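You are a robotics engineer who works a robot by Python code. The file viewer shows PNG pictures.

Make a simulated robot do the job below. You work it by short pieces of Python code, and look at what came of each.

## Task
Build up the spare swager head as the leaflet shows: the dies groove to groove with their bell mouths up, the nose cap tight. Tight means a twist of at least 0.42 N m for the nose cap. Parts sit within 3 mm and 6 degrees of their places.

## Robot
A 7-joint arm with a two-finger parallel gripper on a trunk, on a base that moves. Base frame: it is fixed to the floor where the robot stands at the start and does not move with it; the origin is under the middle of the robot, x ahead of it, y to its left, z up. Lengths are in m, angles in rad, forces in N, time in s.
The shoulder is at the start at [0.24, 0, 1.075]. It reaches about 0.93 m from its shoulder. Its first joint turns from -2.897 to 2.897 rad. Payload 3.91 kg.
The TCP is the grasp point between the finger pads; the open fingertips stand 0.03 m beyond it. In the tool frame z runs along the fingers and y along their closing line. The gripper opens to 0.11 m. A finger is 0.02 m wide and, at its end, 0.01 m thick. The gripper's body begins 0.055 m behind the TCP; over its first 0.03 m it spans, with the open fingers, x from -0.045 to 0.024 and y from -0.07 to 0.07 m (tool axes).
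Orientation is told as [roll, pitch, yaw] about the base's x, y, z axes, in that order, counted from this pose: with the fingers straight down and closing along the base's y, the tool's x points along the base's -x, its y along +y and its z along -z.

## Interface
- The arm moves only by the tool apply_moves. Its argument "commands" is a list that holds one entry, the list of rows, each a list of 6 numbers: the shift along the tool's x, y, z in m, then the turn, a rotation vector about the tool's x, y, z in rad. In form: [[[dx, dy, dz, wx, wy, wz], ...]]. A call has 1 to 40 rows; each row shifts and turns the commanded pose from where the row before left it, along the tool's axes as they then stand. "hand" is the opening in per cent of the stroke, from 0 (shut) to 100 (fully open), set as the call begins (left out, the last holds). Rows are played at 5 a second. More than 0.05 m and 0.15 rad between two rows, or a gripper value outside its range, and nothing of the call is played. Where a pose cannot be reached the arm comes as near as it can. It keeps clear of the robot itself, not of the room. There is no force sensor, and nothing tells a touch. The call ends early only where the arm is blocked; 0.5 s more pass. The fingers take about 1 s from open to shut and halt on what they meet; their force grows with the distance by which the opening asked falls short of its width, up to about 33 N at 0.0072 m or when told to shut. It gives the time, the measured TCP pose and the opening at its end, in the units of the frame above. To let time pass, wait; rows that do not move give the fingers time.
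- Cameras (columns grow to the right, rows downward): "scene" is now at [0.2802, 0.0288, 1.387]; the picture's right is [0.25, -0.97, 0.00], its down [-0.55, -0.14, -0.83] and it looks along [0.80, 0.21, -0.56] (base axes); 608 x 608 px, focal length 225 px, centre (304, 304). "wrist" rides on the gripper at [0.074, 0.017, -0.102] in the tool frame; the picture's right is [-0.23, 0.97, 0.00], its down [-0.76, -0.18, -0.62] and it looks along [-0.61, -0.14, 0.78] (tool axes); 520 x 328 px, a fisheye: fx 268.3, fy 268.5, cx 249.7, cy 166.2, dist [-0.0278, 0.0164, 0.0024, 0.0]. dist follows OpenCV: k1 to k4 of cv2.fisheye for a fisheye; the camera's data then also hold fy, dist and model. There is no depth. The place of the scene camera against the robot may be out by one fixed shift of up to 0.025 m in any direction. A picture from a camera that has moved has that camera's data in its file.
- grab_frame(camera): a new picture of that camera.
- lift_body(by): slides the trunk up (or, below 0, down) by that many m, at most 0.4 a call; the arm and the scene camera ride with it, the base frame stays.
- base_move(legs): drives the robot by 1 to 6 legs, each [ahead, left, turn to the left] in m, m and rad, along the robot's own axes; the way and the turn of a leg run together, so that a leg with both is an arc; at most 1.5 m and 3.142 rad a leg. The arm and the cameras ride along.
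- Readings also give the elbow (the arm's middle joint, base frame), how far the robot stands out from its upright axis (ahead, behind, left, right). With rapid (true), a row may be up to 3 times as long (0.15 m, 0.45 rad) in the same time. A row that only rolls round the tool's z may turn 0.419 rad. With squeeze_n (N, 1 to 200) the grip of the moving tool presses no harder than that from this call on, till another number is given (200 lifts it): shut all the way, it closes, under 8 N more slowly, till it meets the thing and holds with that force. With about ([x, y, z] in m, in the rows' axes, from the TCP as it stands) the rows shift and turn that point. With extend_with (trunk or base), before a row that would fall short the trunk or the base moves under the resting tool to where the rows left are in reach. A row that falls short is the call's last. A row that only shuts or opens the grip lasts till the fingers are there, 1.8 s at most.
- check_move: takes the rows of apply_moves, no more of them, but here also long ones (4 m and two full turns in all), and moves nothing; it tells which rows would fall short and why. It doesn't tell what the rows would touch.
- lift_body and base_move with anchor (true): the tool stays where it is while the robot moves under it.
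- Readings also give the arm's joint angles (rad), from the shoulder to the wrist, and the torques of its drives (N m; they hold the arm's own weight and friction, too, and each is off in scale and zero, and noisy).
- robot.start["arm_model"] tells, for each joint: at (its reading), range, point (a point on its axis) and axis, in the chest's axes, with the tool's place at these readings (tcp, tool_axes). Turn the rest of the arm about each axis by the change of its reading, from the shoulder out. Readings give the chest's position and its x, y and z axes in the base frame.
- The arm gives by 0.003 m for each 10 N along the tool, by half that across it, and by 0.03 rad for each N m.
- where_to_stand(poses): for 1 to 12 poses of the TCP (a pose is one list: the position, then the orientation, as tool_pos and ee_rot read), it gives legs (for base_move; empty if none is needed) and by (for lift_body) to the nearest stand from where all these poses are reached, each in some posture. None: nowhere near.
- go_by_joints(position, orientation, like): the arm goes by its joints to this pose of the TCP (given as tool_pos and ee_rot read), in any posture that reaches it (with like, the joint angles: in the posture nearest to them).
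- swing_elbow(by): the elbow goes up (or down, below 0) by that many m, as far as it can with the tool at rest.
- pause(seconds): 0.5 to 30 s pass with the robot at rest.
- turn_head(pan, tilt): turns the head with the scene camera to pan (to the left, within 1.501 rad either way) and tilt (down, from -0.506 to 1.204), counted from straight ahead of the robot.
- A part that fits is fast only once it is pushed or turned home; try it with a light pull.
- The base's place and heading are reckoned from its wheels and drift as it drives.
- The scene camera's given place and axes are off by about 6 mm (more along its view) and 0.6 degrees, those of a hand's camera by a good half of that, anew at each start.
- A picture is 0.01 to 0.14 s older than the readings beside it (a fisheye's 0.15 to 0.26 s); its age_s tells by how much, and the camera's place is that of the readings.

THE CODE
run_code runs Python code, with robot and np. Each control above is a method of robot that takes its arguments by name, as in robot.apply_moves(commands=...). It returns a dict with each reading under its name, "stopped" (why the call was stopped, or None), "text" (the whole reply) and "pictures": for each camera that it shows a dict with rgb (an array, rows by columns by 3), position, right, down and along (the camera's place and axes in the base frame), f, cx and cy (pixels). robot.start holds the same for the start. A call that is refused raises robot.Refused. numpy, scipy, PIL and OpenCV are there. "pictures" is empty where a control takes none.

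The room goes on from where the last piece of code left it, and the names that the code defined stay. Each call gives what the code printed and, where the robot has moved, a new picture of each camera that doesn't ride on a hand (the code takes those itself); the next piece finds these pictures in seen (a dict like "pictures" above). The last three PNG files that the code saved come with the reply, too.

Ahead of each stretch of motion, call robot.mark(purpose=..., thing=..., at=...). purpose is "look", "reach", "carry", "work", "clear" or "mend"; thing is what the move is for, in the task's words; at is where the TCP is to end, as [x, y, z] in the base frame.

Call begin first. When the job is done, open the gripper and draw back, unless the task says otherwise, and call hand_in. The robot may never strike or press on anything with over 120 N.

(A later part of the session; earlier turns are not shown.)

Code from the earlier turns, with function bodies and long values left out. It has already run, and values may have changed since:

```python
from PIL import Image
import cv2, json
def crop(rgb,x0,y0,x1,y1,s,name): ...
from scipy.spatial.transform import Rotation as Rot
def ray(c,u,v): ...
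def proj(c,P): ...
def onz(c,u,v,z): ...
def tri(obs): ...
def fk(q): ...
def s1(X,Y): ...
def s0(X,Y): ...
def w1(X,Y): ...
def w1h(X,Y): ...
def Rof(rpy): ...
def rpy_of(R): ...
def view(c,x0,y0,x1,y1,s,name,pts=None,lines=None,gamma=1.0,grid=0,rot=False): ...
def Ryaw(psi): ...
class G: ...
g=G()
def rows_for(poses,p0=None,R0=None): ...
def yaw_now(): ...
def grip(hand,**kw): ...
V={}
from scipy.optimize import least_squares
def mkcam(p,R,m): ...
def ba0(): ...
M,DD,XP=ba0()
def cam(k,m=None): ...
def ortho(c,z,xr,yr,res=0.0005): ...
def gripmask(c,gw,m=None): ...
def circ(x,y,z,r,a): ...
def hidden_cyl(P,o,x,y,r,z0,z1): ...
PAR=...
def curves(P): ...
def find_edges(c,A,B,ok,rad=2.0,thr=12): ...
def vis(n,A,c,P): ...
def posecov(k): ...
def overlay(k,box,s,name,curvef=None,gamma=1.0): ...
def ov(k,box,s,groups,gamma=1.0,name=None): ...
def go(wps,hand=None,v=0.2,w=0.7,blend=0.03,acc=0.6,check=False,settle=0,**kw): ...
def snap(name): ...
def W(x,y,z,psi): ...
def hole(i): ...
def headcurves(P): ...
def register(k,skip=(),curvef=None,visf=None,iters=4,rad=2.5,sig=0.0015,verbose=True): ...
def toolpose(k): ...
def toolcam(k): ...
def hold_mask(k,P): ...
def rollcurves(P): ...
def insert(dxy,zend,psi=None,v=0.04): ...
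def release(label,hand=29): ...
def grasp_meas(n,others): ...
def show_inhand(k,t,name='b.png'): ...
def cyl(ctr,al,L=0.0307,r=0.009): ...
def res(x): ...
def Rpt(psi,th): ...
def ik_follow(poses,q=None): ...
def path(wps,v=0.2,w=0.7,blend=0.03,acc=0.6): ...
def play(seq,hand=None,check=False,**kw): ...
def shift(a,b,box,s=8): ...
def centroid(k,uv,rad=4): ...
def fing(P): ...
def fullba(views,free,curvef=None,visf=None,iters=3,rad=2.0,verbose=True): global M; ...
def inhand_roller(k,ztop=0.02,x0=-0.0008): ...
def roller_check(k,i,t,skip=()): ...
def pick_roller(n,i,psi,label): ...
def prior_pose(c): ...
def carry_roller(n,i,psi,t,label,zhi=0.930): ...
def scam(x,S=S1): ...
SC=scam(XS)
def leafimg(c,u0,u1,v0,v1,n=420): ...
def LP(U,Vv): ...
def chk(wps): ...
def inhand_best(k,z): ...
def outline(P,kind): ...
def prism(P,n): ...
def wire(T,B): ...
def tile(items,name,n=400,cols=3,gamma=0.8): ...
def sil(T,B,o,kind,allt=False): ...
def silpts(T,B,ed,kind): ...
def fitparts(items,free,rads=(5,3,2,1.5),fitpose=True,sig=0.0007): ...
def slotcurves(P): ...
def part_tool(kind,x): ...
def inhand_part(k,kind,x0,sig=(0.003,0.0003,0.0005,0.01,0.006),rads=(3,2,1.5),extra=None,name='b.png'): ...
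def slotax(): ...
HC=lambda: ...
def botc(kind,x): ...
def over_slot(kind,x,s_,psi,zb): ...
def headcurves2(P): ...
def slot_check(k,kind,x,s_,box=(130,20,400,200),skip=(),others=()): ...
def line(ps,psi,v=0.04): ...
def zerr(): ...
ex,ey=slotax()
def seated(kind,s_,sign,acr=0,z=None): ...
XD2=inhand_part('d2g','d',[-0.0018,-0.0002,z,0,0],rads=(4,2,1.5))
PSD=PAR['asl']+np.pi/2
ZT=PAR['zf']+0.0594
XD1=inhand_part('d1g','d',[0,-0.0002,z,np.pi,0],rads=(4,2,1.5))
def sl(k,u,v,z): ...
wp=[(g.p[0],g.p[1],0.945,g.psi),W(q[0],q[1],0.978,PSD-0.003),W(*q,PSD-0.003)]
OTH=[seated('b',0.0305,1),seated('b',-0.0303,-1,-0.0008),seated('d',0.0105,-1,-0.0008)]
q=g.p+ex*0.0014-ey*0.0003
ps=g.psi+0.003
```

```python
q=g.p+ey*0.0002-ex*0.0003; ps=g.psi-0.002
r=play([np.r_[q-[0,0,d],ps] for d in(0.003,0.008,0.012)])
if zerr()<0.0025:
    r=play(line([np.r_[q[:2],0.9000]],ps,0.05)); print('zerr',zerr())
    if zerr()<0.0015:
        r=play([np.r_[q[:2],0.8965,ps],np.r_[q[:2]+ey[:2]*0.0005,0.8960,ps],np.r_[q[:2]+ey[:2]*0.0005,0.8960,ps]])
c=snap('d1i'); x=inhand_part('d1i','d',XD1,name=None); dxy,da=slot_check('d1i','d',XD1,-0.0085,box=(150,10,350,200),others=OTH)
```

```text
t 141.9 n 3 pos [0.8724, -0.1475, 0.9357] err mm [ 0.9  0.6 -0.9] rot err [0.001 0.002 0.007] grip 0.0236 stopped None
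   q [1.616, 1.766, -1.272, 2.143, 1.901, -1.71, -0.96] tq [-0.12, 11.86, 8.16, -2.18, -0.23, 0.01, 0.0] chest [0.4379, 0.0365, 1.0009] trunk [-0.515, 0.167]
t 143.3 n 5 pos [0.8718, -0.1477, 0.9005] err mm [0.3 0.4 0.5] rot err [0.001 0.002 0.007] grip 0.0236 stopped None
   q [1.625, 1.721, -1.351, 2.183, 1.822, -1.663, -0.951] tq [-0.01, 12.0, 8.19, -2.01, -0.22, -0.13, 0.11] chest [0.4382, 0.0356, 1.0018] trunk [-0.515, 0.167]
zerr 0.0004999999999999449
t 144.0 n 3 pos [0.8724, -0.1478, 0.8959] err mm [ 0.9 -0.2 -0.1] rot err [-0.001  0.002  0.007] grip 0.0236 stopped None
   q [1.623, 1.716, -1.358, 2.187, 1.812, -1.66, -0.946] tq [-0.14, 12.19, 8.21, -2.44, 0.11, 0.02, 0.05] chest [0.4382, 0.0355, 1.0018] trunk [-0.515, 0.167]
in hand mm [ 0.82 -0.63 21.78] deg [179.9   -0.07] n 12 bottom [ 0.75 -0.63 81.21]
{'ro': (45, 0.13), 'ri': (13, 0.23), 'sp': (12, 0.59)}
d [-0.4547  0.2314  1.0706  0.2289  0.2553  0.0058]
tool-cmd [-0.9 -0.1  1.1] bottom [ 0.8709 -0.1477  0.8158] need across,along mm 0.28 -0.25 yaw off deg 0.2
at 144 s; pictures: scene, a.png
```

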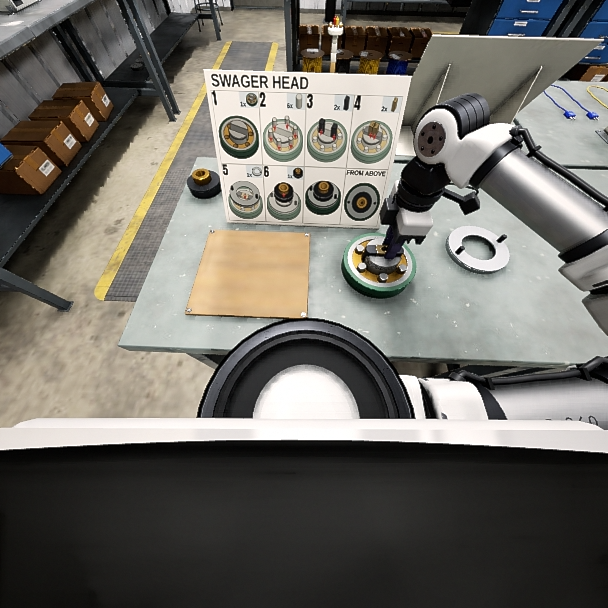

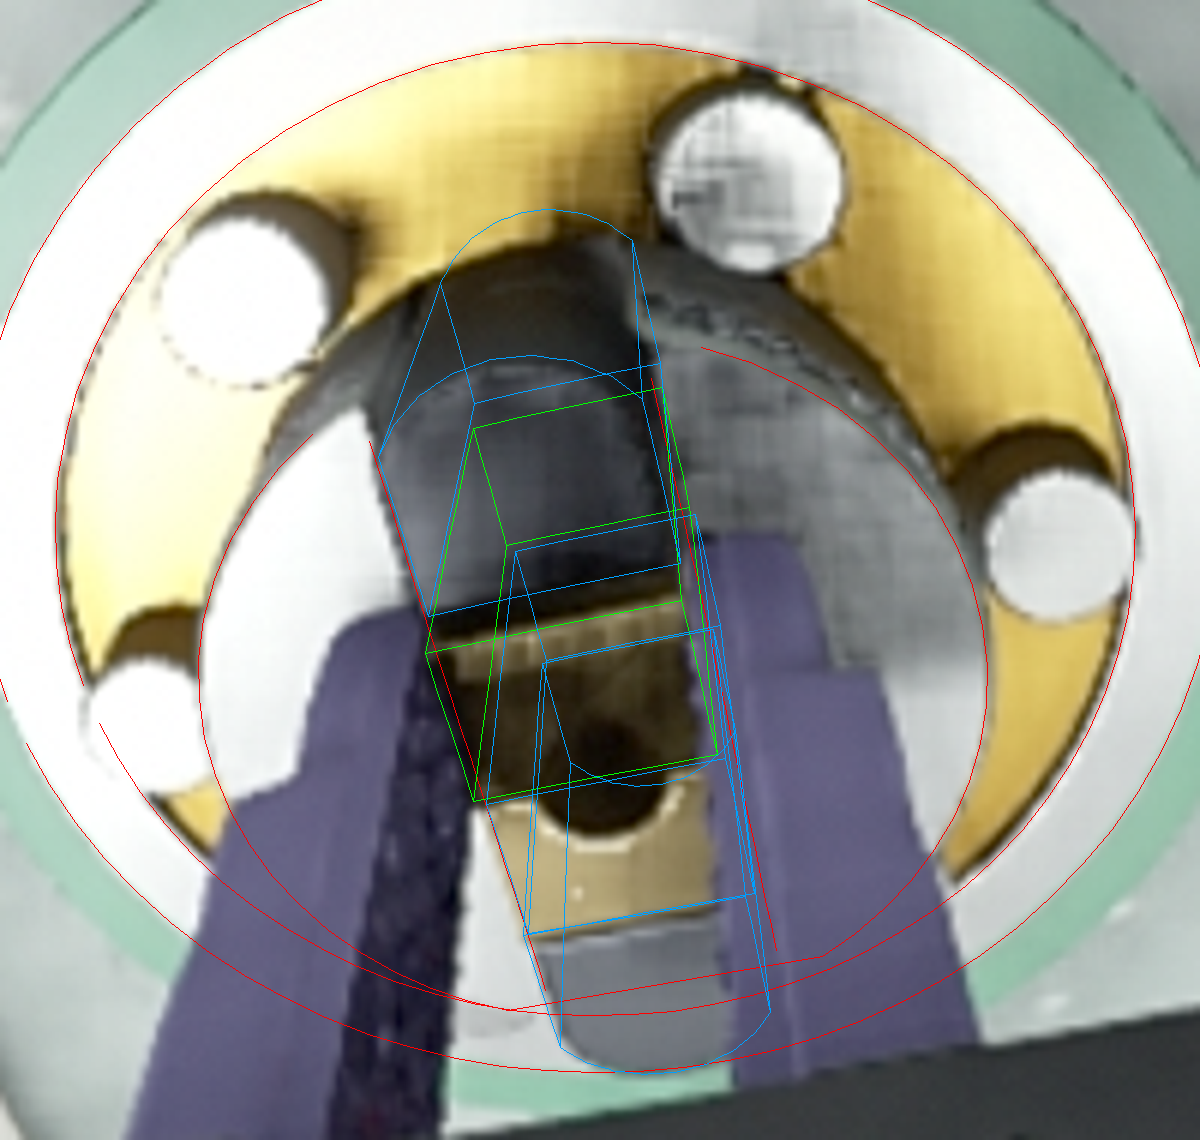

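```python
release('second die',34); c=snap('d1r'); view(c,170,20,330,200,6,'a.png',gamma=0.6)
print(tri([(cam('w1'),345/2,226/2),(cam('v1'),236/2,279/2),(cam('v2'),122/2,347/2),(cam('Bp'),76/2,312/2),(cam('Ep'),62/2,90/2)]))
print(tri([(cam('w1'),228/2,308/2),(cam('v1'),145/2,355/2),(cam('v2'),66/2,405/2),(cam('Bp'),20/2,399/2)]))
ims=[ortho(cam(k),0.816,(0.83,1.02),(-0.49,-0.30),0.0004) for k in ('w1','v1','v2','Bp','Em')]+[ortho(SC,0.816,(0.83,1.02),(-0.49,-0.30),0.0004)]
Image.fromarray(np.vstack([np.hstack(ims[:3]),np.hstack(ims[3:])])).save('b.png')
```

```text
t 144.8 n 1 pos [0.8724, -0.1476, 0.8959] err mm [ 0.9  0.  -0.1] rot err [-0.001  0.001 -0.003] grip 0.0376 stopped None
   q [1.623, 1.716, -1.36, 2.187, 1.812, -1.658, -0.937] tq [-0.04, 11.96, 8.26, -2.07, 0.02, -0.06, 0.02] chest [0.4382, 0.0356, 1.0018] trunk [-0.515, 0.167]
(array([ 0.9118, -0.3465,  0.8337]), [array([-0.3,  0.4]), array([-0.2,  0.2]), array([-0.1, -0. ]), array([-0.2,  0. ]), array([1.5, 0.2])])
(array([ 0.9519, -0.4677,  0.832 ]), [array([0.3, 0.2]), array([-0.2, -0.2]), array([-0.3, -0.1]), array([0.3, 0.1])])
at 145 s; pictures: scene, a.png, b.png
```

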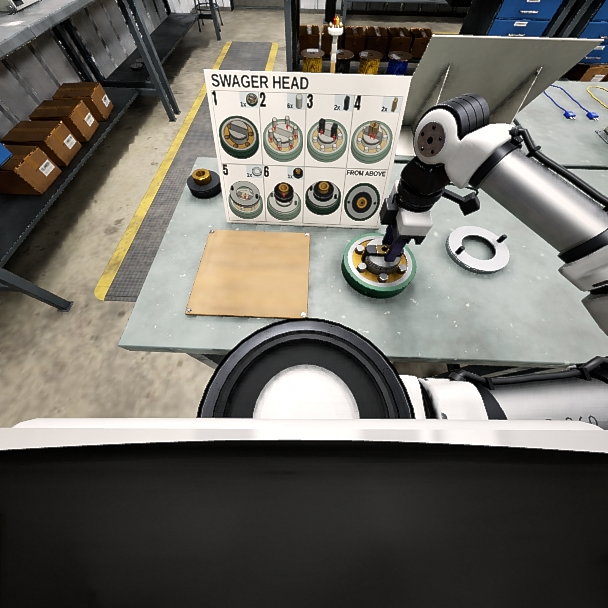

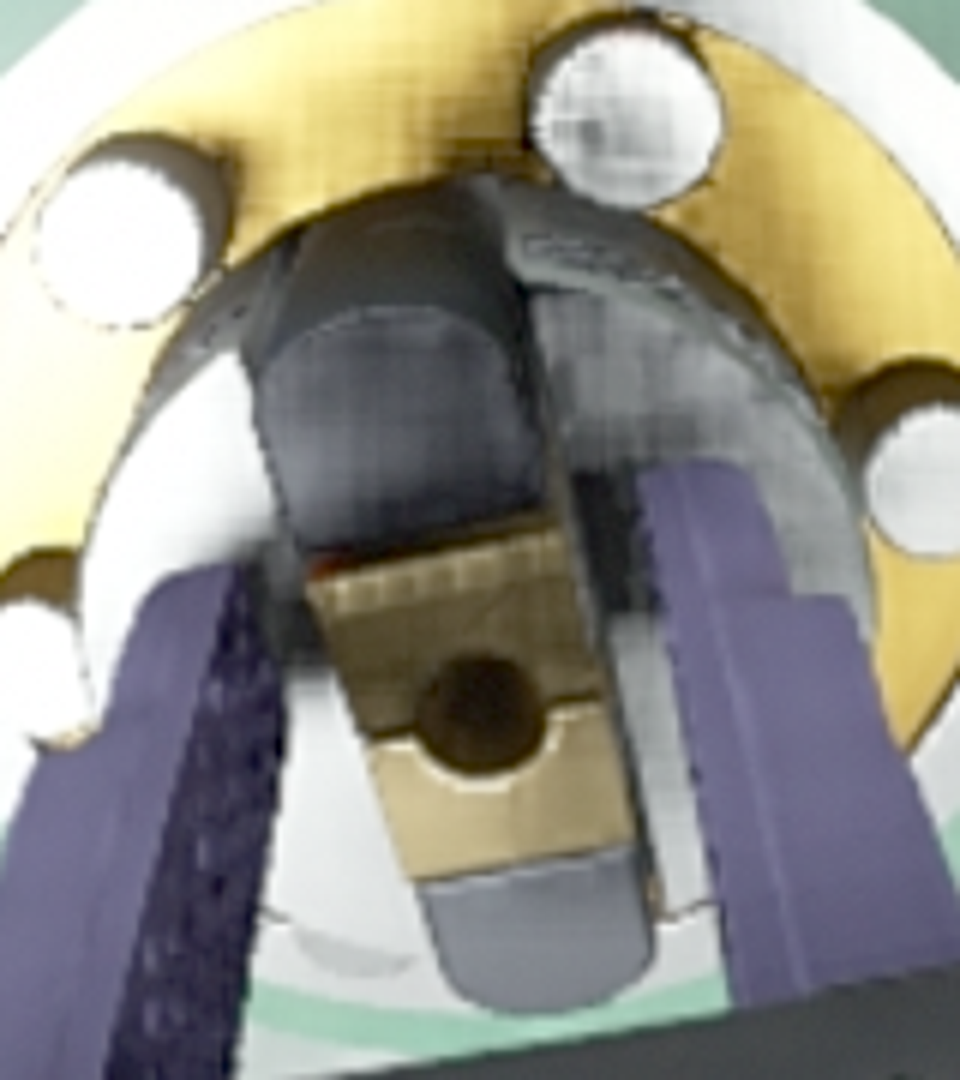

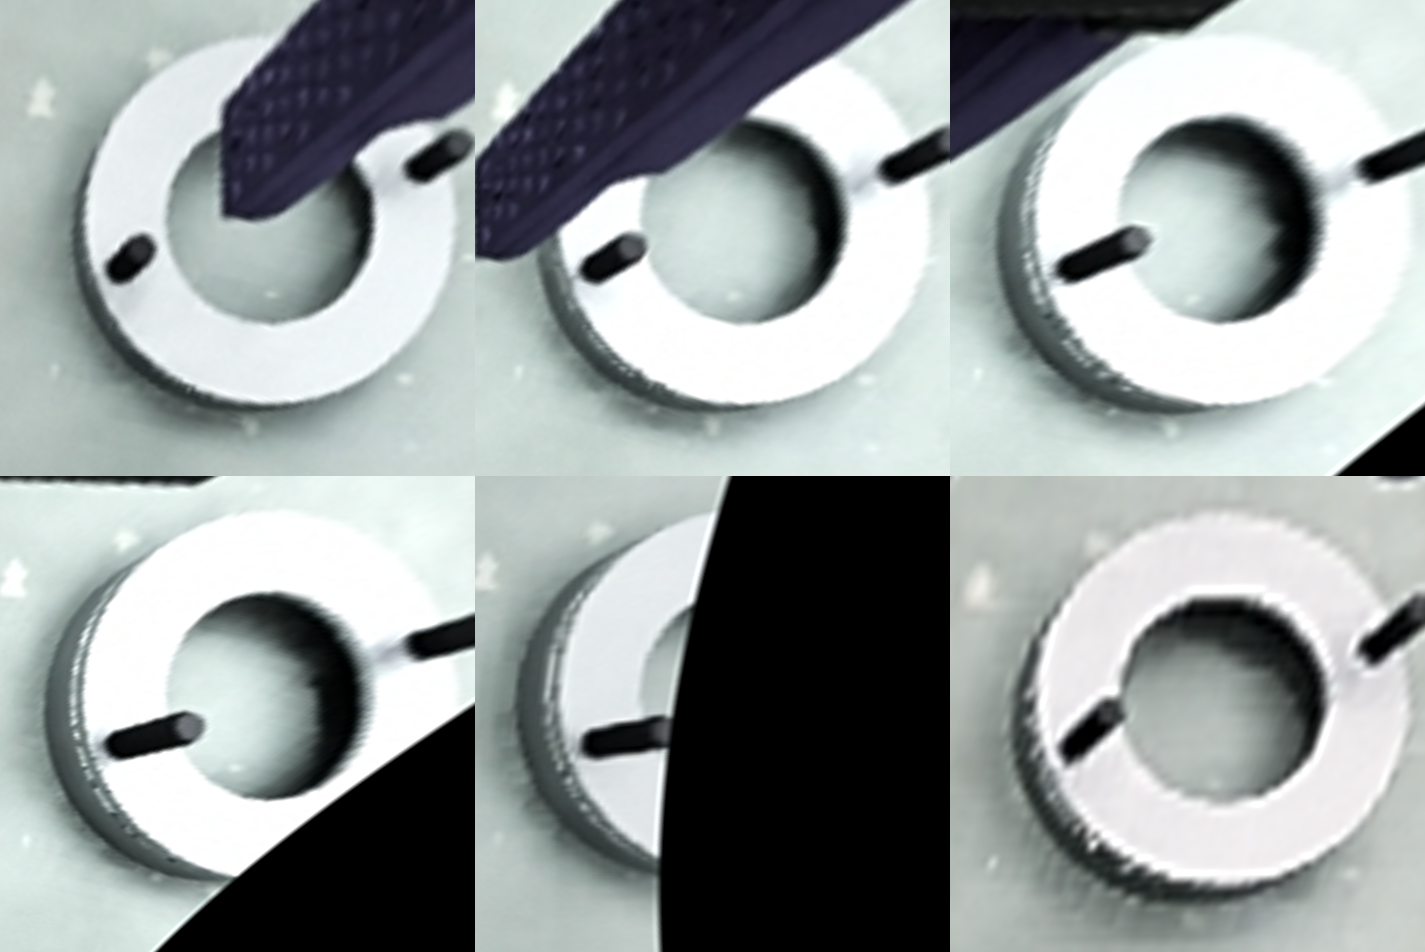

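```python
cc=toolcam('f4')
for uv in ((157,150),(240,130),(305,160),(400,290),(450,303),(500,305),(620,460),(660,505),(835,730)):
    d=ray(cc,320+uv[0]/8,70+uv[1]/8); o=cc['position']; P=o+d*(0.0094-o[0])/d[0]; print(uv,'thick',round((P[1]-0.055)*1000,1),'above tip',round((0.03-P[2])*1000,1))
PAR.update(gx=0.932,gy=-0.398,gz=0.816,gri=0.0417,gro=0.075,gzb=0.803,ga=np.radians(108),gk=0.0615,gkz=0.836,gkr=0.006)
def ringcurves(P):
    a=np.linspace(0,2*np.pi,72,endpoint=False); C={}
    def cc_(n,x,y,z,r,a): C[n]=(circ(x,y,z,r,a),circ(x,y,z,r,a+1e-3))
    cc_('gi',P['gx'],P['gy'],P['gz'],P['gri'],a); cc_('go',P['gx'],P['gy'],P['gz'],P['gro'],a); cc_('gb',P['gx'],P['gy'],P['gzb'],P['gro'],a)
    for s in(-1,1):
        x,y=P['gx']+s*P['gk']*np.cos(P['ga']),P['gy']+s*P['gk']*np.sin(P['ga']); cc_('kt%d'%s,x,y,P['gkz'],P['gkr'],a[::3]); cc_('kb%d'%s,x,y,P['gz'],P['gkr'],a[::3])
    return C
def ringvis(n,A,c,P):
    o=c['position']; ctr=A.mean(0); facing=((A[:,:2]-ctr[:2])*(o[:2]-A[:,:2])).sum(1)/np.linalg.norm(A[:,:2]-ctr[:2],axis=1)/np.linalg.norm(o[:2]-A[:,:2],axis=1)
    ok=np.ones(len(A),bool)
    if n=='gb' or n[:2]=='kb': ok=facing>0.15
    if n=='go' or n[:2]=='kt': ok=facing<-0.1
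    if n[0]=='g':
        for s in(-1,1): ok&=~hidden_cyl(A,o,P['gx']+s*P['gk']*np.cos(P['ga']),P['gy']+s*P['gk']*np.sin(P['ga']),0.009,P['gz'],P['gkz']+0.002)
    return ok
def fitcurves(views,free,curvef,visf,rads=(3,2,1.5),sig=0.0005):
    DD0={k:DD[k].copy() for k in views}; nv=len(views)
    for rad in rads:
        C=curvef(PAR); E={}
        for k in views:
            c=cam(k); c['mask']=gripmask(c,V[k]['gw']); yy,xx=np.mgrid[:328,:520]; c['mask']|=np.hypot(xx-250,yy-166)>287; E[k]={}
            for n,(A,B) in C.items():
                i,q,nn=find_edges(c,A,B,visf(n,A,c,PAR),rad,thr=10)
                if len(i)>=3: E[k][n]=(i,q[i],nn[i])
        def res(x,rep=False):
            P=dict(PAR); P.update(zip(free,x)); d=x[len(free):].reshape(-1,6); C=curvef(P); out=[(d[:,:3]/sig).ravel(),(d[:,3:]/0.001).ravel(),[(P[f]-PAR[f])/(0.3 if f[-1]=='a' else 0.005) for f in free]]
            for j,k in enumerate(views):
                dd=DD0[k]+d[j]; c=mkcam(V[k]['p0']+dd[:3],Rot.from_rotvec(dd[3:]).as_matrix()@V[k]['R0'],M); rp={}
                for n,(i,q,nn) in E[k].items():
                    e=((proj(c,C[n][0][i])-q)*nn).sum(1); rp[n]=(len(i),round(float(np.median(np.abs(e))),2)); e=e/max(0.4,rad/5); out.append(np.sign(e)*np.sqrt(np.log1p(e*e))*0.7)
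                if rep: print(k,(d[j,:3]*1000).round(1),rp)
            return np.concatenate(out)
        s=least_squares(res,np.r_[[PAR[f] for f in free],np.ravel([DD[k]-DD0[k] for k in views])],x_scale=np.r_[[0.05 if f[-1]=='a' else 1e-3 for f in free],np.full(6*nv,1e-3)],max_nfev=20)
        PAR.update(zip(free,s.x))
        for j,k in enumerate(views): DD[k]=DD0[k]+s.x[len(free):].reshape(-1,6)[j]
    res(s.x,True); print({f:round(float(np.degrees(PAR[f]) if f[-1]=='a' else PAR[f]),4) for f in free})
GF=['gx','gy','gz','gri','gro','gzb','ga','gk','gkz','gkr']
fitcurves(['w1','v1','v2','Bp','Em','Ep'],GF,ringcurves,ringvis)
a_=overlay('Bp',(0,100,100,225),6,None,curvef=ringcurves); b_=overlay('w1',(95,70,200,175),7,None,curvef=ringcurves); im=Image.new('RGB',(1340,750)); im.paste(a_); im.paste(b_,(600,0)); im.save('a.png')
ims=[leafimg(cam('v2'),0.0,0.28,0.55,1.0,600),leafimg(cam('Cg'),0.24,0.52,0.55,1.0,600)]; Image.fromarray(np.hstack(ims)).save('b.png')
```

```text
(157, 150) thick 1.0 above tip 0.2
(240, 130) thick 7.8 above tip -1.1
(305, 160) thick 10.5 above tip 5.4
(400, 290) thick 9.6 above tip 25.5
(450, 303) thick 12.0 above tip 28.0
(500, 305) thick 15.0 above tip 29.1
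(620, 460) thick 14.4 above tip 47.3
(660, 505) thick 14.6 above tip 51.9
(835, 730) thick 14.9 above tip 71.1
w1 [ 0.1  0.1 -0. ] {'gi': (48, 0.14), 'go': (22, 0.11), 'gb': (5, 0.61), 'kt1': (3, 0.99), 'kb1': (9, 0.31)}
v1 [ 0.1 -0.1  0.1] {'gi': (46, 0.11), 'go': (20, 0.17), 'gb': (8, 0.97), 'kt-1': (4, 0.87), 'kb-1': (4, 0.6), 'kb1': (8, 0.23)}
v2 [-0.1  0.1 -0.3] {'gi': (65, 0.13), 'go': (28, 0.39), 'gb': (18, 0.35), 'kt-1': (5, 0.93), 'kb-1': (7, 0.66), 'kt1': (7, 0.47), 'kb1': (7, 0.18)}
Bp [-0.1  0.   0.1] {'gi': (66, 0.22), 'go': (14, 0.56), 'gb': (18, 0.48), 'kt-1': (6, 0.24), 'kb-1': (6, 0.76), 'kt1': (7, 0.33), 'kb1': (5, 0.28)}
Em [ 0.  -0.   0.1] {'gi': (8, 0.03), 'gb': (17, 0.4), 'kb1': (7, 0.15)}
Ep [-0.1 -0.1  0.1] {'gi': (22, 0.16), 'go': (4, 0.4), 'kb1': (6, 0.35)}
{'gx': 0.9321, 'gy': -0.4075, 'gz': 0.8158, 'gri': 0.0413, 'gro': 0.0738, 'gzb': 0.7928, 'ga': 103.7475, 'gk': 0.0659, 'gkz': 0.83, 'gkr': 0.0082}
at 145 s; pictures: a.png, b.png
```

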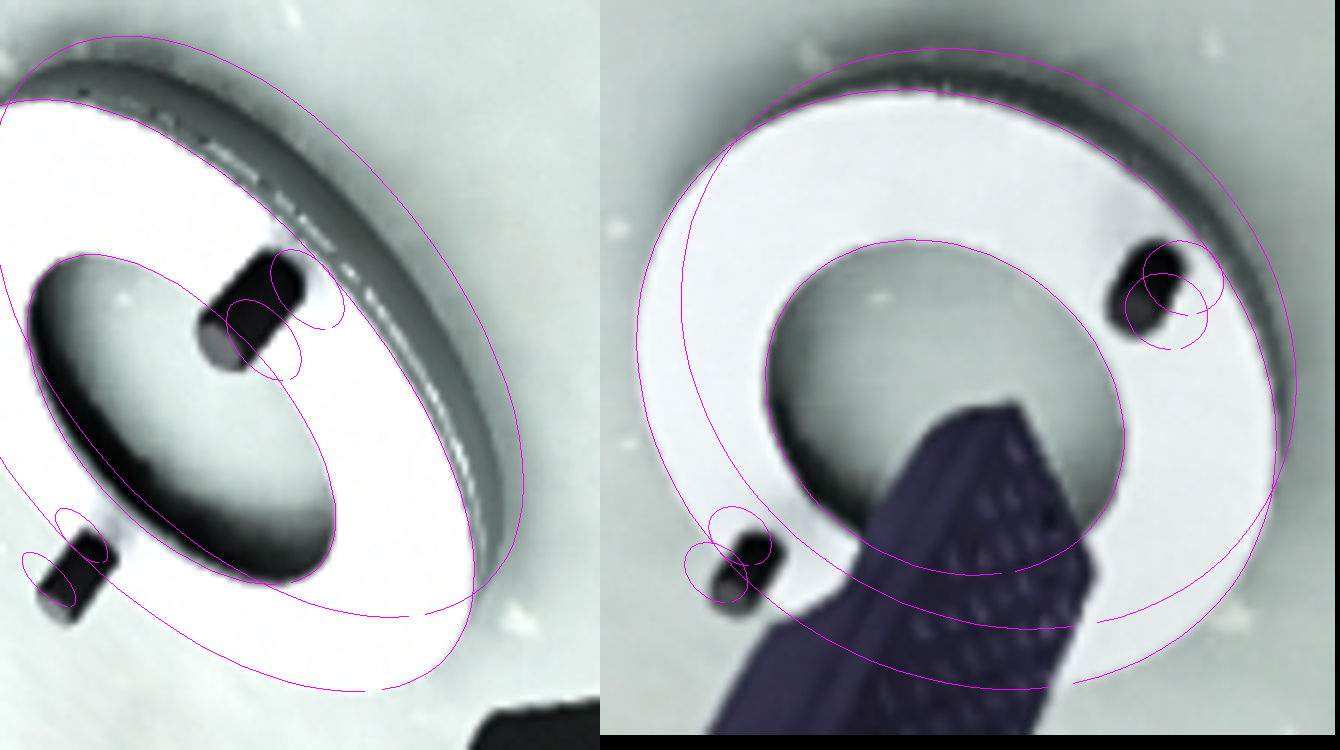

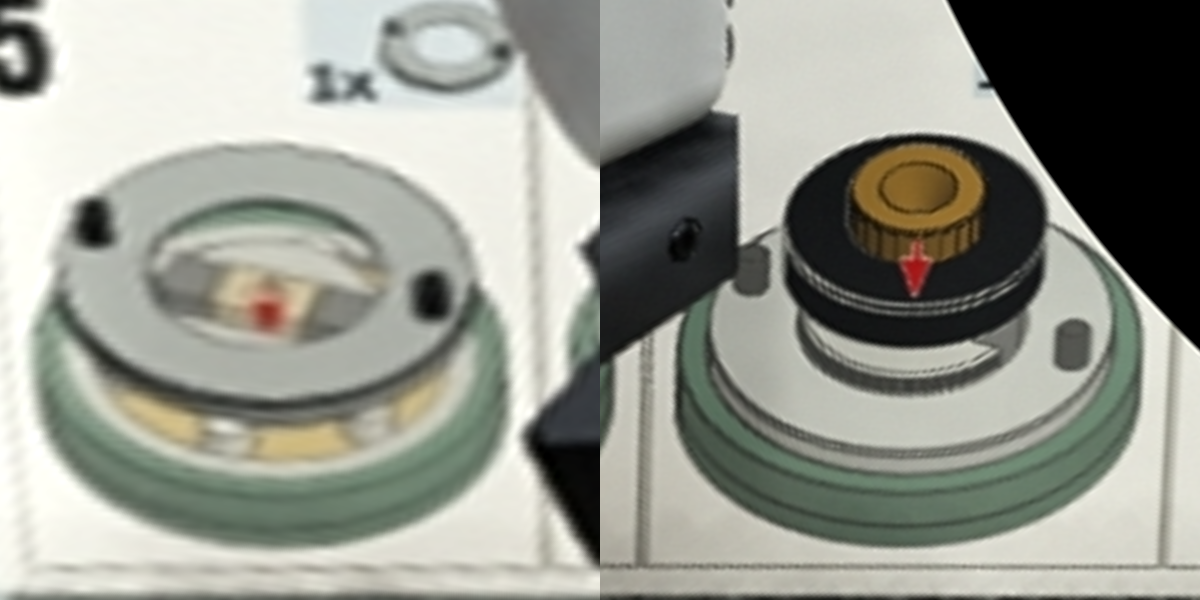

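```python
PAR.update(gk=0.0635,ga=np.radians(108.3),gkz=0.834,gkr=0.006,gzb=0.802)
PS0=PAR['asl']
robot.mark(purpose="work",thing="dies and backers, closed groove to groove",at=[float(PAR['hx']),float(PAR['hy']),0.871])
go([(g.p[0],g.p[1],0.918,g.psi),W(PAR['hx'],PAR['hy'],0.918,PS0),W(PAR['hx'],PAR['hy'],0.908,PS0)],hand=86,blend=0.008,settle=2)
c=snap('sq0')
def stackmask(k):
    V[k]['xmask']=np.zeros((328,520),bool); c0=cam(k); mk=np.zeros((328,520),np.uint8); a=np.linspace(0,2*np.pi,24)
    for i in range(6): cv2.fillConvexPoly(mk,cv2.convexHull(np.round(proj(c0,np.vstack([circ(*hole(i),z,0.0105,a) for z in(PAR['zc'],0.8445)]))).astype(np.int32)),1)
    P=np.array([HC()+ex*u+ey*v+[0,0,z] for u in(-0.013,0.013) for v in(-0.042,0.042) for z in(0.864,0.874)])
    cv2.fillConvexPoly(mk,cv2.convexHull(np.round(proj(c0,P)).astype(np.int32)),1)
    V[k]['xmask']=cv2.dilate(mk,np.ones((3,3),np.uint8))>0
stackmask('sq0'); p,R=register('sq0',curvef=headcurves2,sig=0.001); print((p-g.p)*1000,(p-HC())@ex,(p-HC())@ey)
overlay('sq0',(110,20,400,210),4,'a.png',curvef=headcurves2,gamma=0.8)
```

```text
t 148.7 n 19 pos [0.8723, -0.1382, 0.908] err mm [ 0.9  1.2 -0.4] rot err [-0.001  0.003  0.006] grip 0.0949 stopped None
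   q [1.637, 1.878, -1.398, 2.187, 1.92, -1.532, 0.599] tq [0.21, 10.95, 8.22, -3.42, -0.05, -0.14, -0.02] chest [0.4378, 0.0361, 1.0019] trunk [-0.515, 0.167]
{'ro': (48, 0.13), 'ri': (9, 0.34), 'sp': (26, 0.19), 'sl-1': (16, 0.32)}
d [-0.1797 -0.2126  0.3735  0.1433  0.1155 -0.1525]
[-0.0601  1.222   0.1911] -0.00010160449056333075 0.001319467396043505
at 149 s; pictures: scene, a.png
```

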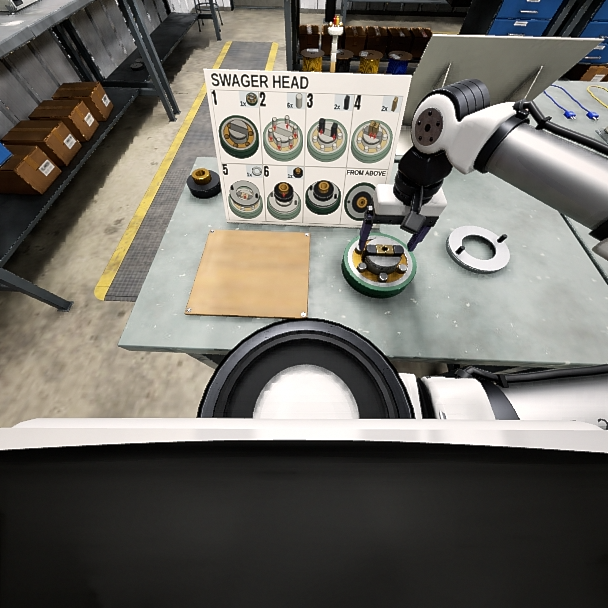

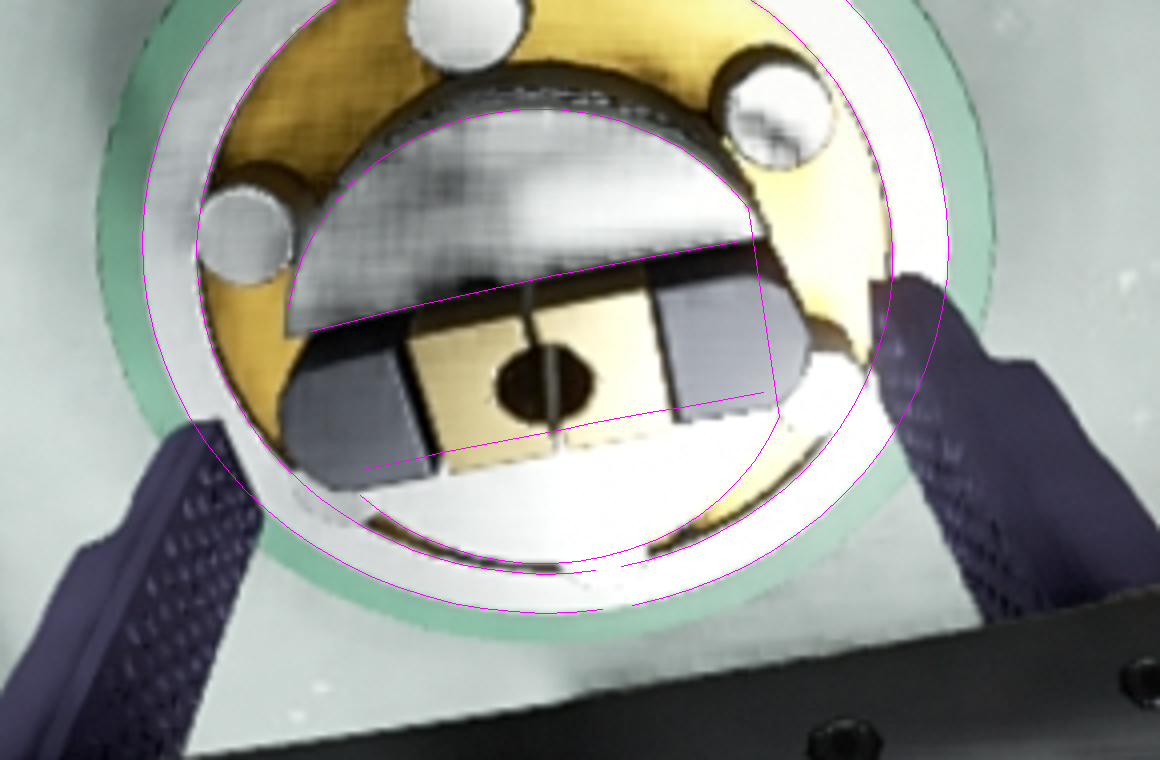

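```python
q=g.p-ey*0.001
go([(q[0],q[1],0.871,PS0-0.003)],v=0.08)
r=grip(0,squeeze_n=14)
c=snap('sq1'); stackmask('sq1'); p,R=register('sq1',curvef=headcurves2,sig=0.001); print((p-g.p)*1000,(p-HC())@ex,(p-HC())@ey)
overlay('sq1',(110,20,400,210),4,'a.png',curvef=headcurves2,gamma=0.8)
```

```text
t 150.1 n 4 pos [0.8711, -0.1392, 0.8703] err mm [-0.3  1.2 -0.7] rot err [0.001 0.004 0.001] grip 0.0949 stopped None
   q [1.63, 1.845, -1.484, 2.215, 1.843, -1.478, 0.621] tq [-0.05, 11.6, 8.57, -1.76, -0.04, 0.03, 0.06] chest [0.4381, 0.0359, 0.9995] trunk [-0.515, 0.167]
t 155.3 n 1 pos [0.8711, -0.1391, 0.8704] err mm [-0.3  1.3 -0.6] rot err [0.001 0.004 0.001] grip 0.0796 stopped None
   q [1.63, 1.845, -1.484, 2.215, 1.843, -1.478, 0.621] tq [-0.17, 11.55, 7.93, -2.15, -0.06, -0.14, 0.04] chest [0.4382, 0.0358, 0.9995] trunk [-0.515, 0.167]
{'ro': (27, 0.16), 'ri': (12, 0.54), 'sp': (13, 0.33), 'sl-1': (13, 0.23)}
d [-0.0032 -0.5374  0.7946  0.0347 -0.0546 -0.089 ]
[-0.3162  0.697   0.2488] -0.0003411259685847931 -0.0002133254930205788
at 155 s; pictures: scene, a.png
```

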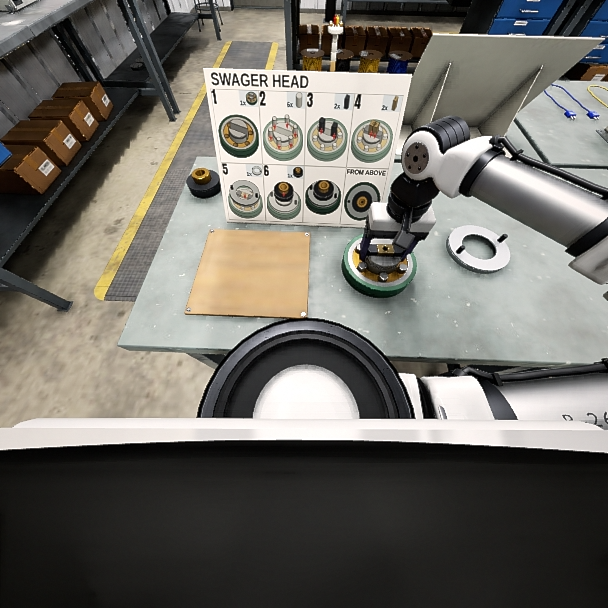

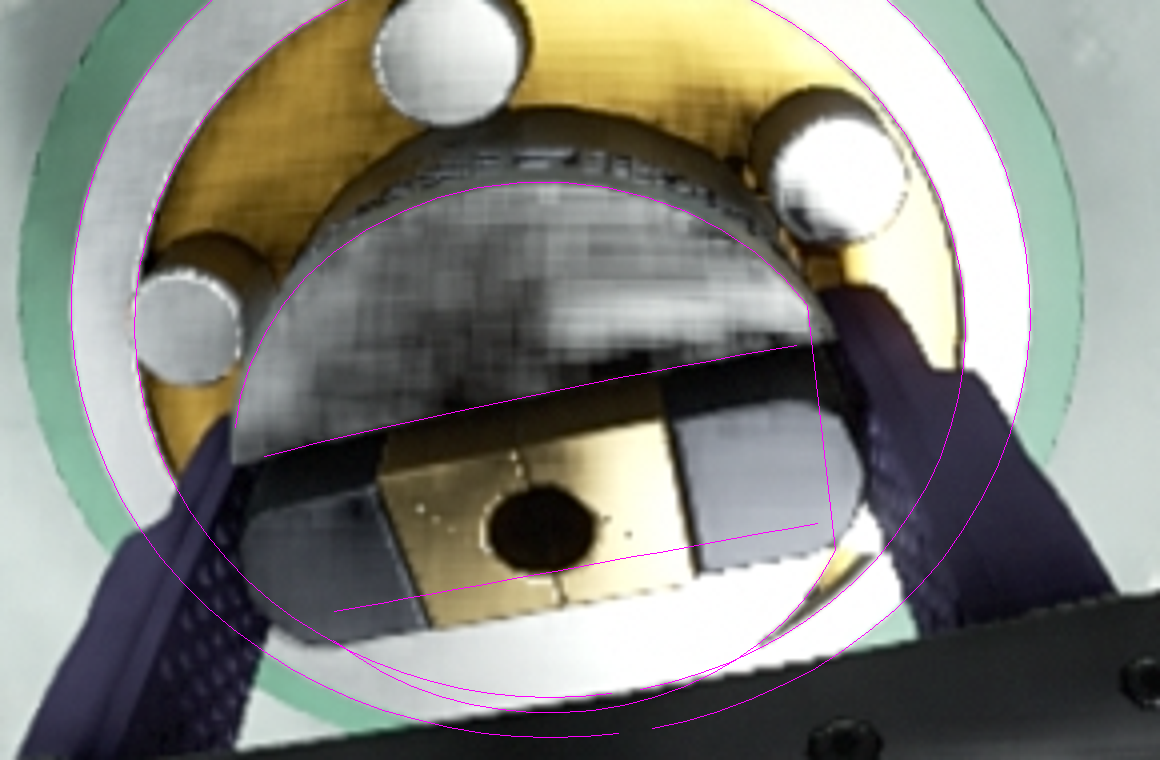

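```python
fitcurves(['w1','v1','v2','Bp','Em','Ep'],GF,ringcurves,ringvis,rads=(2,1.5))
release('dies and backers',82); c=snap('sq2')
def knob(s=1): return np.array([PAR['gx']+s*PAR['gk']*np.cos(PAR['ga']),PAR['gy']+s*PAR['gk']*np.sin(PAR['ga'])])
PG=PAR['ga']-np.pi/2; kx=knob()
robot.mark(purpose="reach",thing="cover ring",at=[float(kx[0]),float(kx[1]),0.848])
seq=path([(g.p[0],g.p[1],0.925,g.psi),W(*kx,0.915,PG),W(*kx,0.882,PG)],blend=0.016)
n0=next(i for i,s_ in enumerate(seq) if s_[2]>0.917)+1; print(n0,len(seq))
print(play(seq,check=True))
play(seq[:n0]); play(seq[n0:]+[seq[-1]]*2,hand=24)
c=snap('gh'); fitcurves(['w1','v1','v2','Bp','Em','Ep','gh'],GF,ringcurves,ringvis,rads=(3,2,1.5))
print((toolpose('gh')[0]-g.p)*1000); overlay('gh',(20,30,330,220),4,'a.png',curvef=ringcurves); view(V['sq2'],110,20,400,210,4,'b.png',gamma=0.8)
```

```text
w1 [-0.  -0.2 -0. ] {'gi': (49, 0.13), 'go': (23, 0.14), 'gb': (20, 0.09), 'kt1': (11, 0.1), 'kb1': (11, 0.06)}
v1 [-0.   0.   0.1] {'gi': (43, 0.15), 'go': (20, 0.19), 'gb': (17, 0.08), 'kt-1': (11, 0.16), 'kb-1': (11, 0.18), 'kt1': (11, 0.07), 'kb1': (11, 0.09)}
v2 [ 0.1 -0.   0. ] {'gi': (67, 0.14), 'go': (28, 0.39), 'gb': (23, 0.09), 'kt-1': (12, 0.08), 'kb-1': (10, 0.32), 'kt1': (12, 0.08), 'kb1': (10, 0.09)}
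Bp [ 0.1  0.1 -0.1] {'gi': (67, 0.16), 'go': (14, 0.45), 'gb': (27, 0.08), 'kt-1': (11, 0.17), 'kb-1': (11, 0.31), 'kt1': (11, 0.12), 'kb1': (11, 0.12)}
Em [-0.2  0.1 -0.1] {'gi': (9, 0.07), 'gb': (25, 0.12), 'kb1': (11, 0.12)}
Ep [0.1 0.  0.1] {'gi': (17, 0.16), 'go': (5, 0.35), 'gb': (12, 0.22), 'kt1': (12, 0.32), 'kb1': (11, 0.21)}
{'gx': 0.9322, 'gy': -0.4078, 'gz': 0.8157, 'gri': 0.0414, 'gro': 0.0738, 'gzb': 0.801, 'ga': 108.2856, 'gk': 0.0631, 'gkz': 0.835, 'gkr': 0.0055}
t 156.3 n 1 pos [0.8711, -0.1391, 0.8704] err mm [-0.3  1.3 -0.6] rot err [0.001 0.004 0.001] grip 0.0897 stopped None
   q [1.63, 1.845, -1.484, 2.215, 1.843, -1.478, 0.621] tq [-0.29, 11.6, 7.96, -2.15, 0.03, -0.07, 0.06] chest [0.4382, 0.0359, 0.9995] trunk [-0.515, 0.167]
3 14
every row is in reach
t 157.3 n 3 pos [0.8712, -0.1421, 0.9188] err mm [-0.7  0.8 -0.7] rot err [ 0.001  0.002 -0.003] grip 0.0897 stopped None
   q [1.646, 1.895, -1.374, 2.171, 1.95, -1.545, 0.59] tq [-0.59, 11.72, 8.0, -2.69, 0.0, -0.08, 0.03] chest [0.4382, 0.0359, 0.9991] trunk [-0.515, 0.167]
t 160.4 n 13 pos [0.9129, -0.3481, 0.8815] err mm [ 0.4 -0.3 -0.9] rot err [-0.001  0.002  0.003] grip 0.0337 stopped None
   q [1.634, 1.733, -1.503, 1.635, 1.738, -1.628, -0.305] tq [-0.07, 15.93, 9.11, -1.29, -0.04, -0.13, 0.06] chest [0.4382, 0.0359, 0.9996] trunk [-0.515, 0.167]
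w1 [ 0.  -0.1 -0.2] {'gi': (49, 0.08), 'go': (23, 0.1), 'gb': (18, 0.06), 'kt1': (11, 0.24), 'kb1': (11, 0.11)}
v1 [ 0.   0.  -0.1] {'gi': (42, 0.18), 'go': (20, 0.23), 'gb': (17, 0.09), 'kt-1': (11, 0.06), 'kb-1': (11, 0.3), 'kt1': (11, 0.15), 'kb1': (11, 0.13)}
v2 [ 0.   0.  -0.1] {'gi': (67, 0.24), 'go': (29, 0.42), 'gb': (23, 0.08), 'kt-1': (12, 0.11), 'kb-1': (10, 0.35), 'kt1': (12, 0.08), 'kb1': (10, 0.15)}
Bp [-0.   0.1 -0.1] {'gi': (66, 0.18), 'go': (15, 0.48), 'gb': (27, 0.09), 'kt-1': (11, 0.26), 'kb-1': (11, 0.41), 'kt1': (11, 0.21), 'kb1': (11, 0.07)}
Em [-0.1  0.1 -0.1] {'gi': (9, 0.09), 'gb': (26, 0.12), 'kb1': (11, 0.08)}
Ep [ 0.1  0.1 -0.1] {'gi': (17, 0.09), 'go': (5, 0.13), 'gb': (12, 0.17), 'kt1': (12, 0.16), 'kb1': (10, 0.14)}
gh [-0.  -0.2  0.7] {'gi': (51, 0.15), 'go': (36, 0.27), 'gb': (8, 0.25), 'kt-1': (11, 0.12), 'kb-1': (11, 0.1), 'kt1': (12, 0.26), 'kb1': (10, 0.2)}
{'gx': 0.9322, 'gy': -0.4076, 'gz': 0.8157, 'gri': 0.0415, 'gro': 0.0735, 'gzb': 0.8005, 'ga': 108.3204, 'gk': 0.0628, 'gkz': 0.8346, 'gkr': 0.0058}
[-0.4503 -0.7717 -0.208 ]
at 161 s; pictures: scene, a.png, b.png
```

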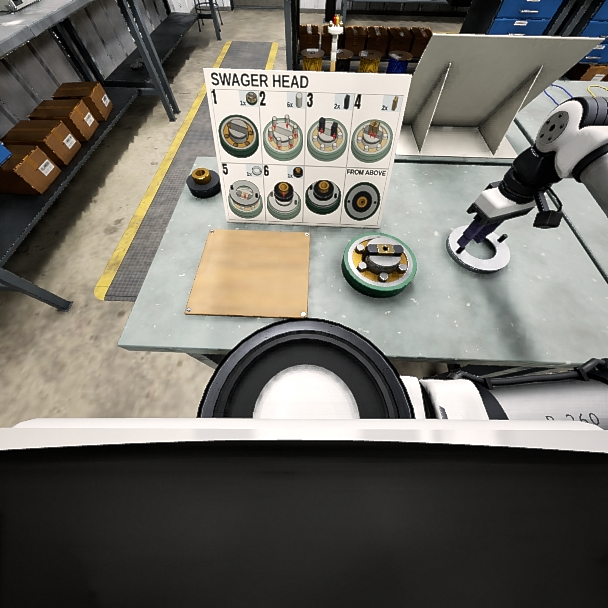

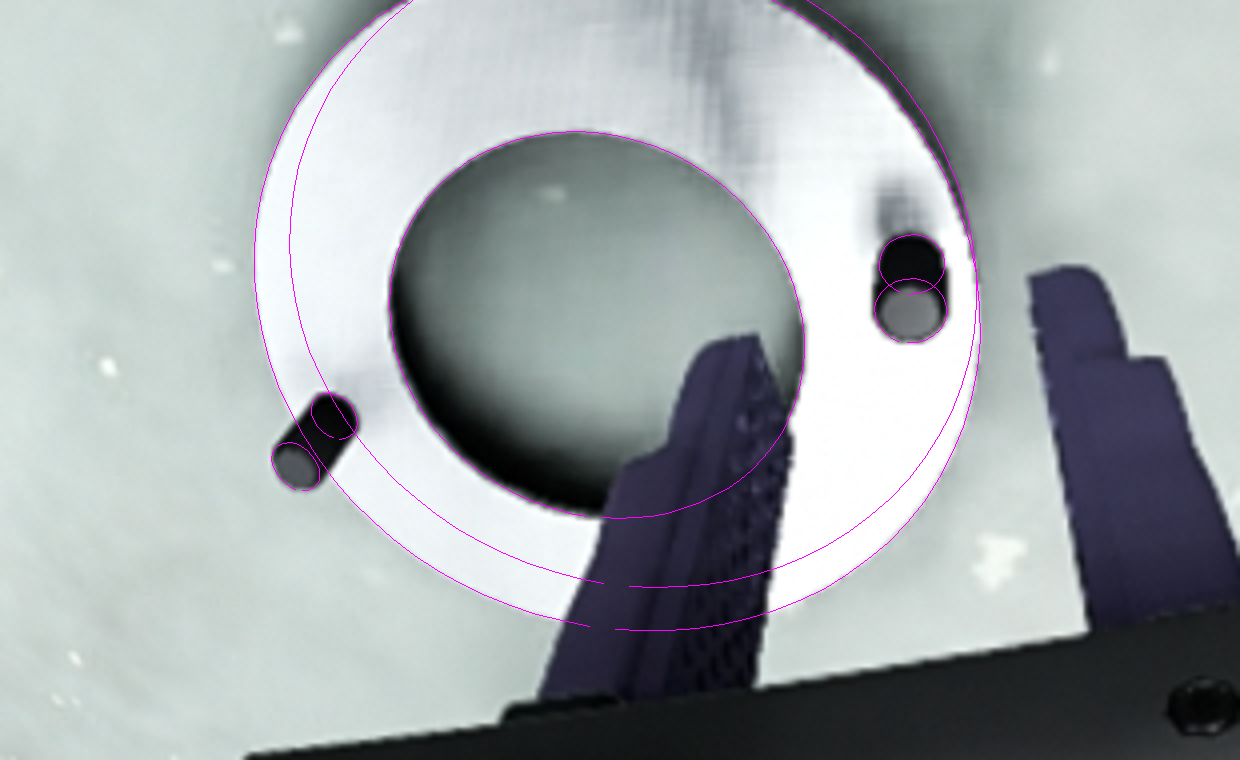

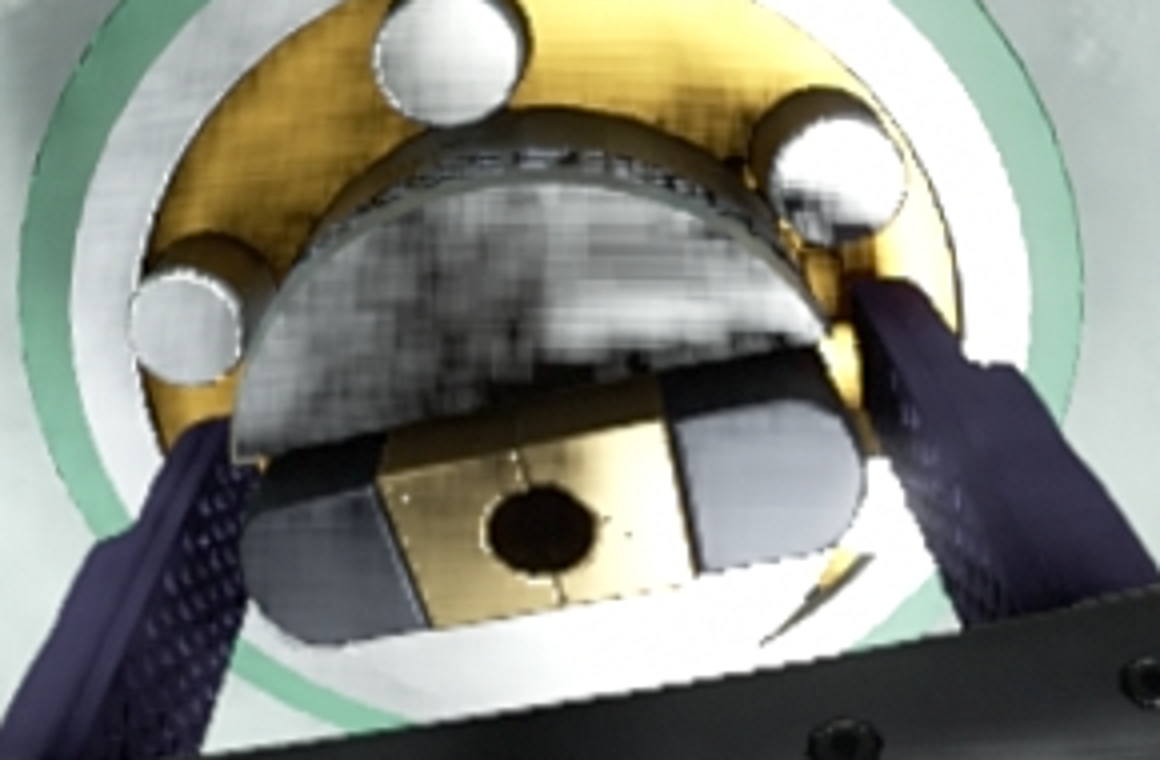

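```python
kx=knob(); OFF=np.array([-0.0003,-0.0005,-0.0003]); PG=PAR['ga']-np.pi/2
go([W(*kx,0.8473,PG-0.002)],v=0.1)
r=grip(0,squeeze_n=200); c=snap('gg'); tq0=np.array(r['joint torques'])
robot.mark(purpose="carry",thing="cover ring",at=[0.873,-0.077,0.883])
r=go([(g.p[0],g.p[1],0.875,g.psi)],v=0.06,settle=2); print(np.array(r['joint torques'])-tq0)
c=snap('gl')
a_=view(V['gg'],20,20,330,220,3,None); b_=view(V['gl'],20,20,330,220,3,None); Image.fromarray(np.vstack([np.array(a_),np.array(b_)])).save('a.png')
```

```text
t 161.6 n 3 pos [0.9122, -0.3467, 0.8465] err mm [-0.6  0.7 -1.1] rot err [0.001 0.003 0.004] grip 0.0268 stopped None
   q [1.635, 1.686, -1.552, 1.656, 1.688, -1.581, -0.295] tq [-0.4, 16.24, 9.61, -0.94, -0.08, -0.07, 0.01] chest [0.4377, 0.0359, 1.0019] trunk [-0.515, 0.167]
t 162.6 n 1 pos [0.9122, -0.3467, 0.8465] err mm [-0.6  0.7 -1.1] rot err [0.001 0.003 0.004] grip 0.0121 stopped None
   q [1.635, 1.686, -1.552, 1.656, 1.688, -1.581, -0.295] tq [-0.08, 16.2, 9.36, -1.31, -0.1, -0.14, 0.1] chest [0.4377, 0.036, 1.0019] trunk [-0.515, 0.167]
t 163.9 n 5 pos [0.9133, -0.3479, 0.873] err mm [ 0.5 -0.5 -2. ] rot err [0.005 0.002 0.002] grip 0.0121 stopped None
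   q [1.634, 1.719, -1.517, 1.641, 1.728, -1.616, -0.302] tq [-0.62, 17.62, 9.97, -1.56, -0.07, -0.15, 0.0] chest [0.4387, 0.0362, 1.0033] trunk [-0.515, 0.167]
[-0.54  1.42  0.61 -0.25  0.03 -0.01 -0.1 ]
at 164 s; pictures: scene, a.png
```

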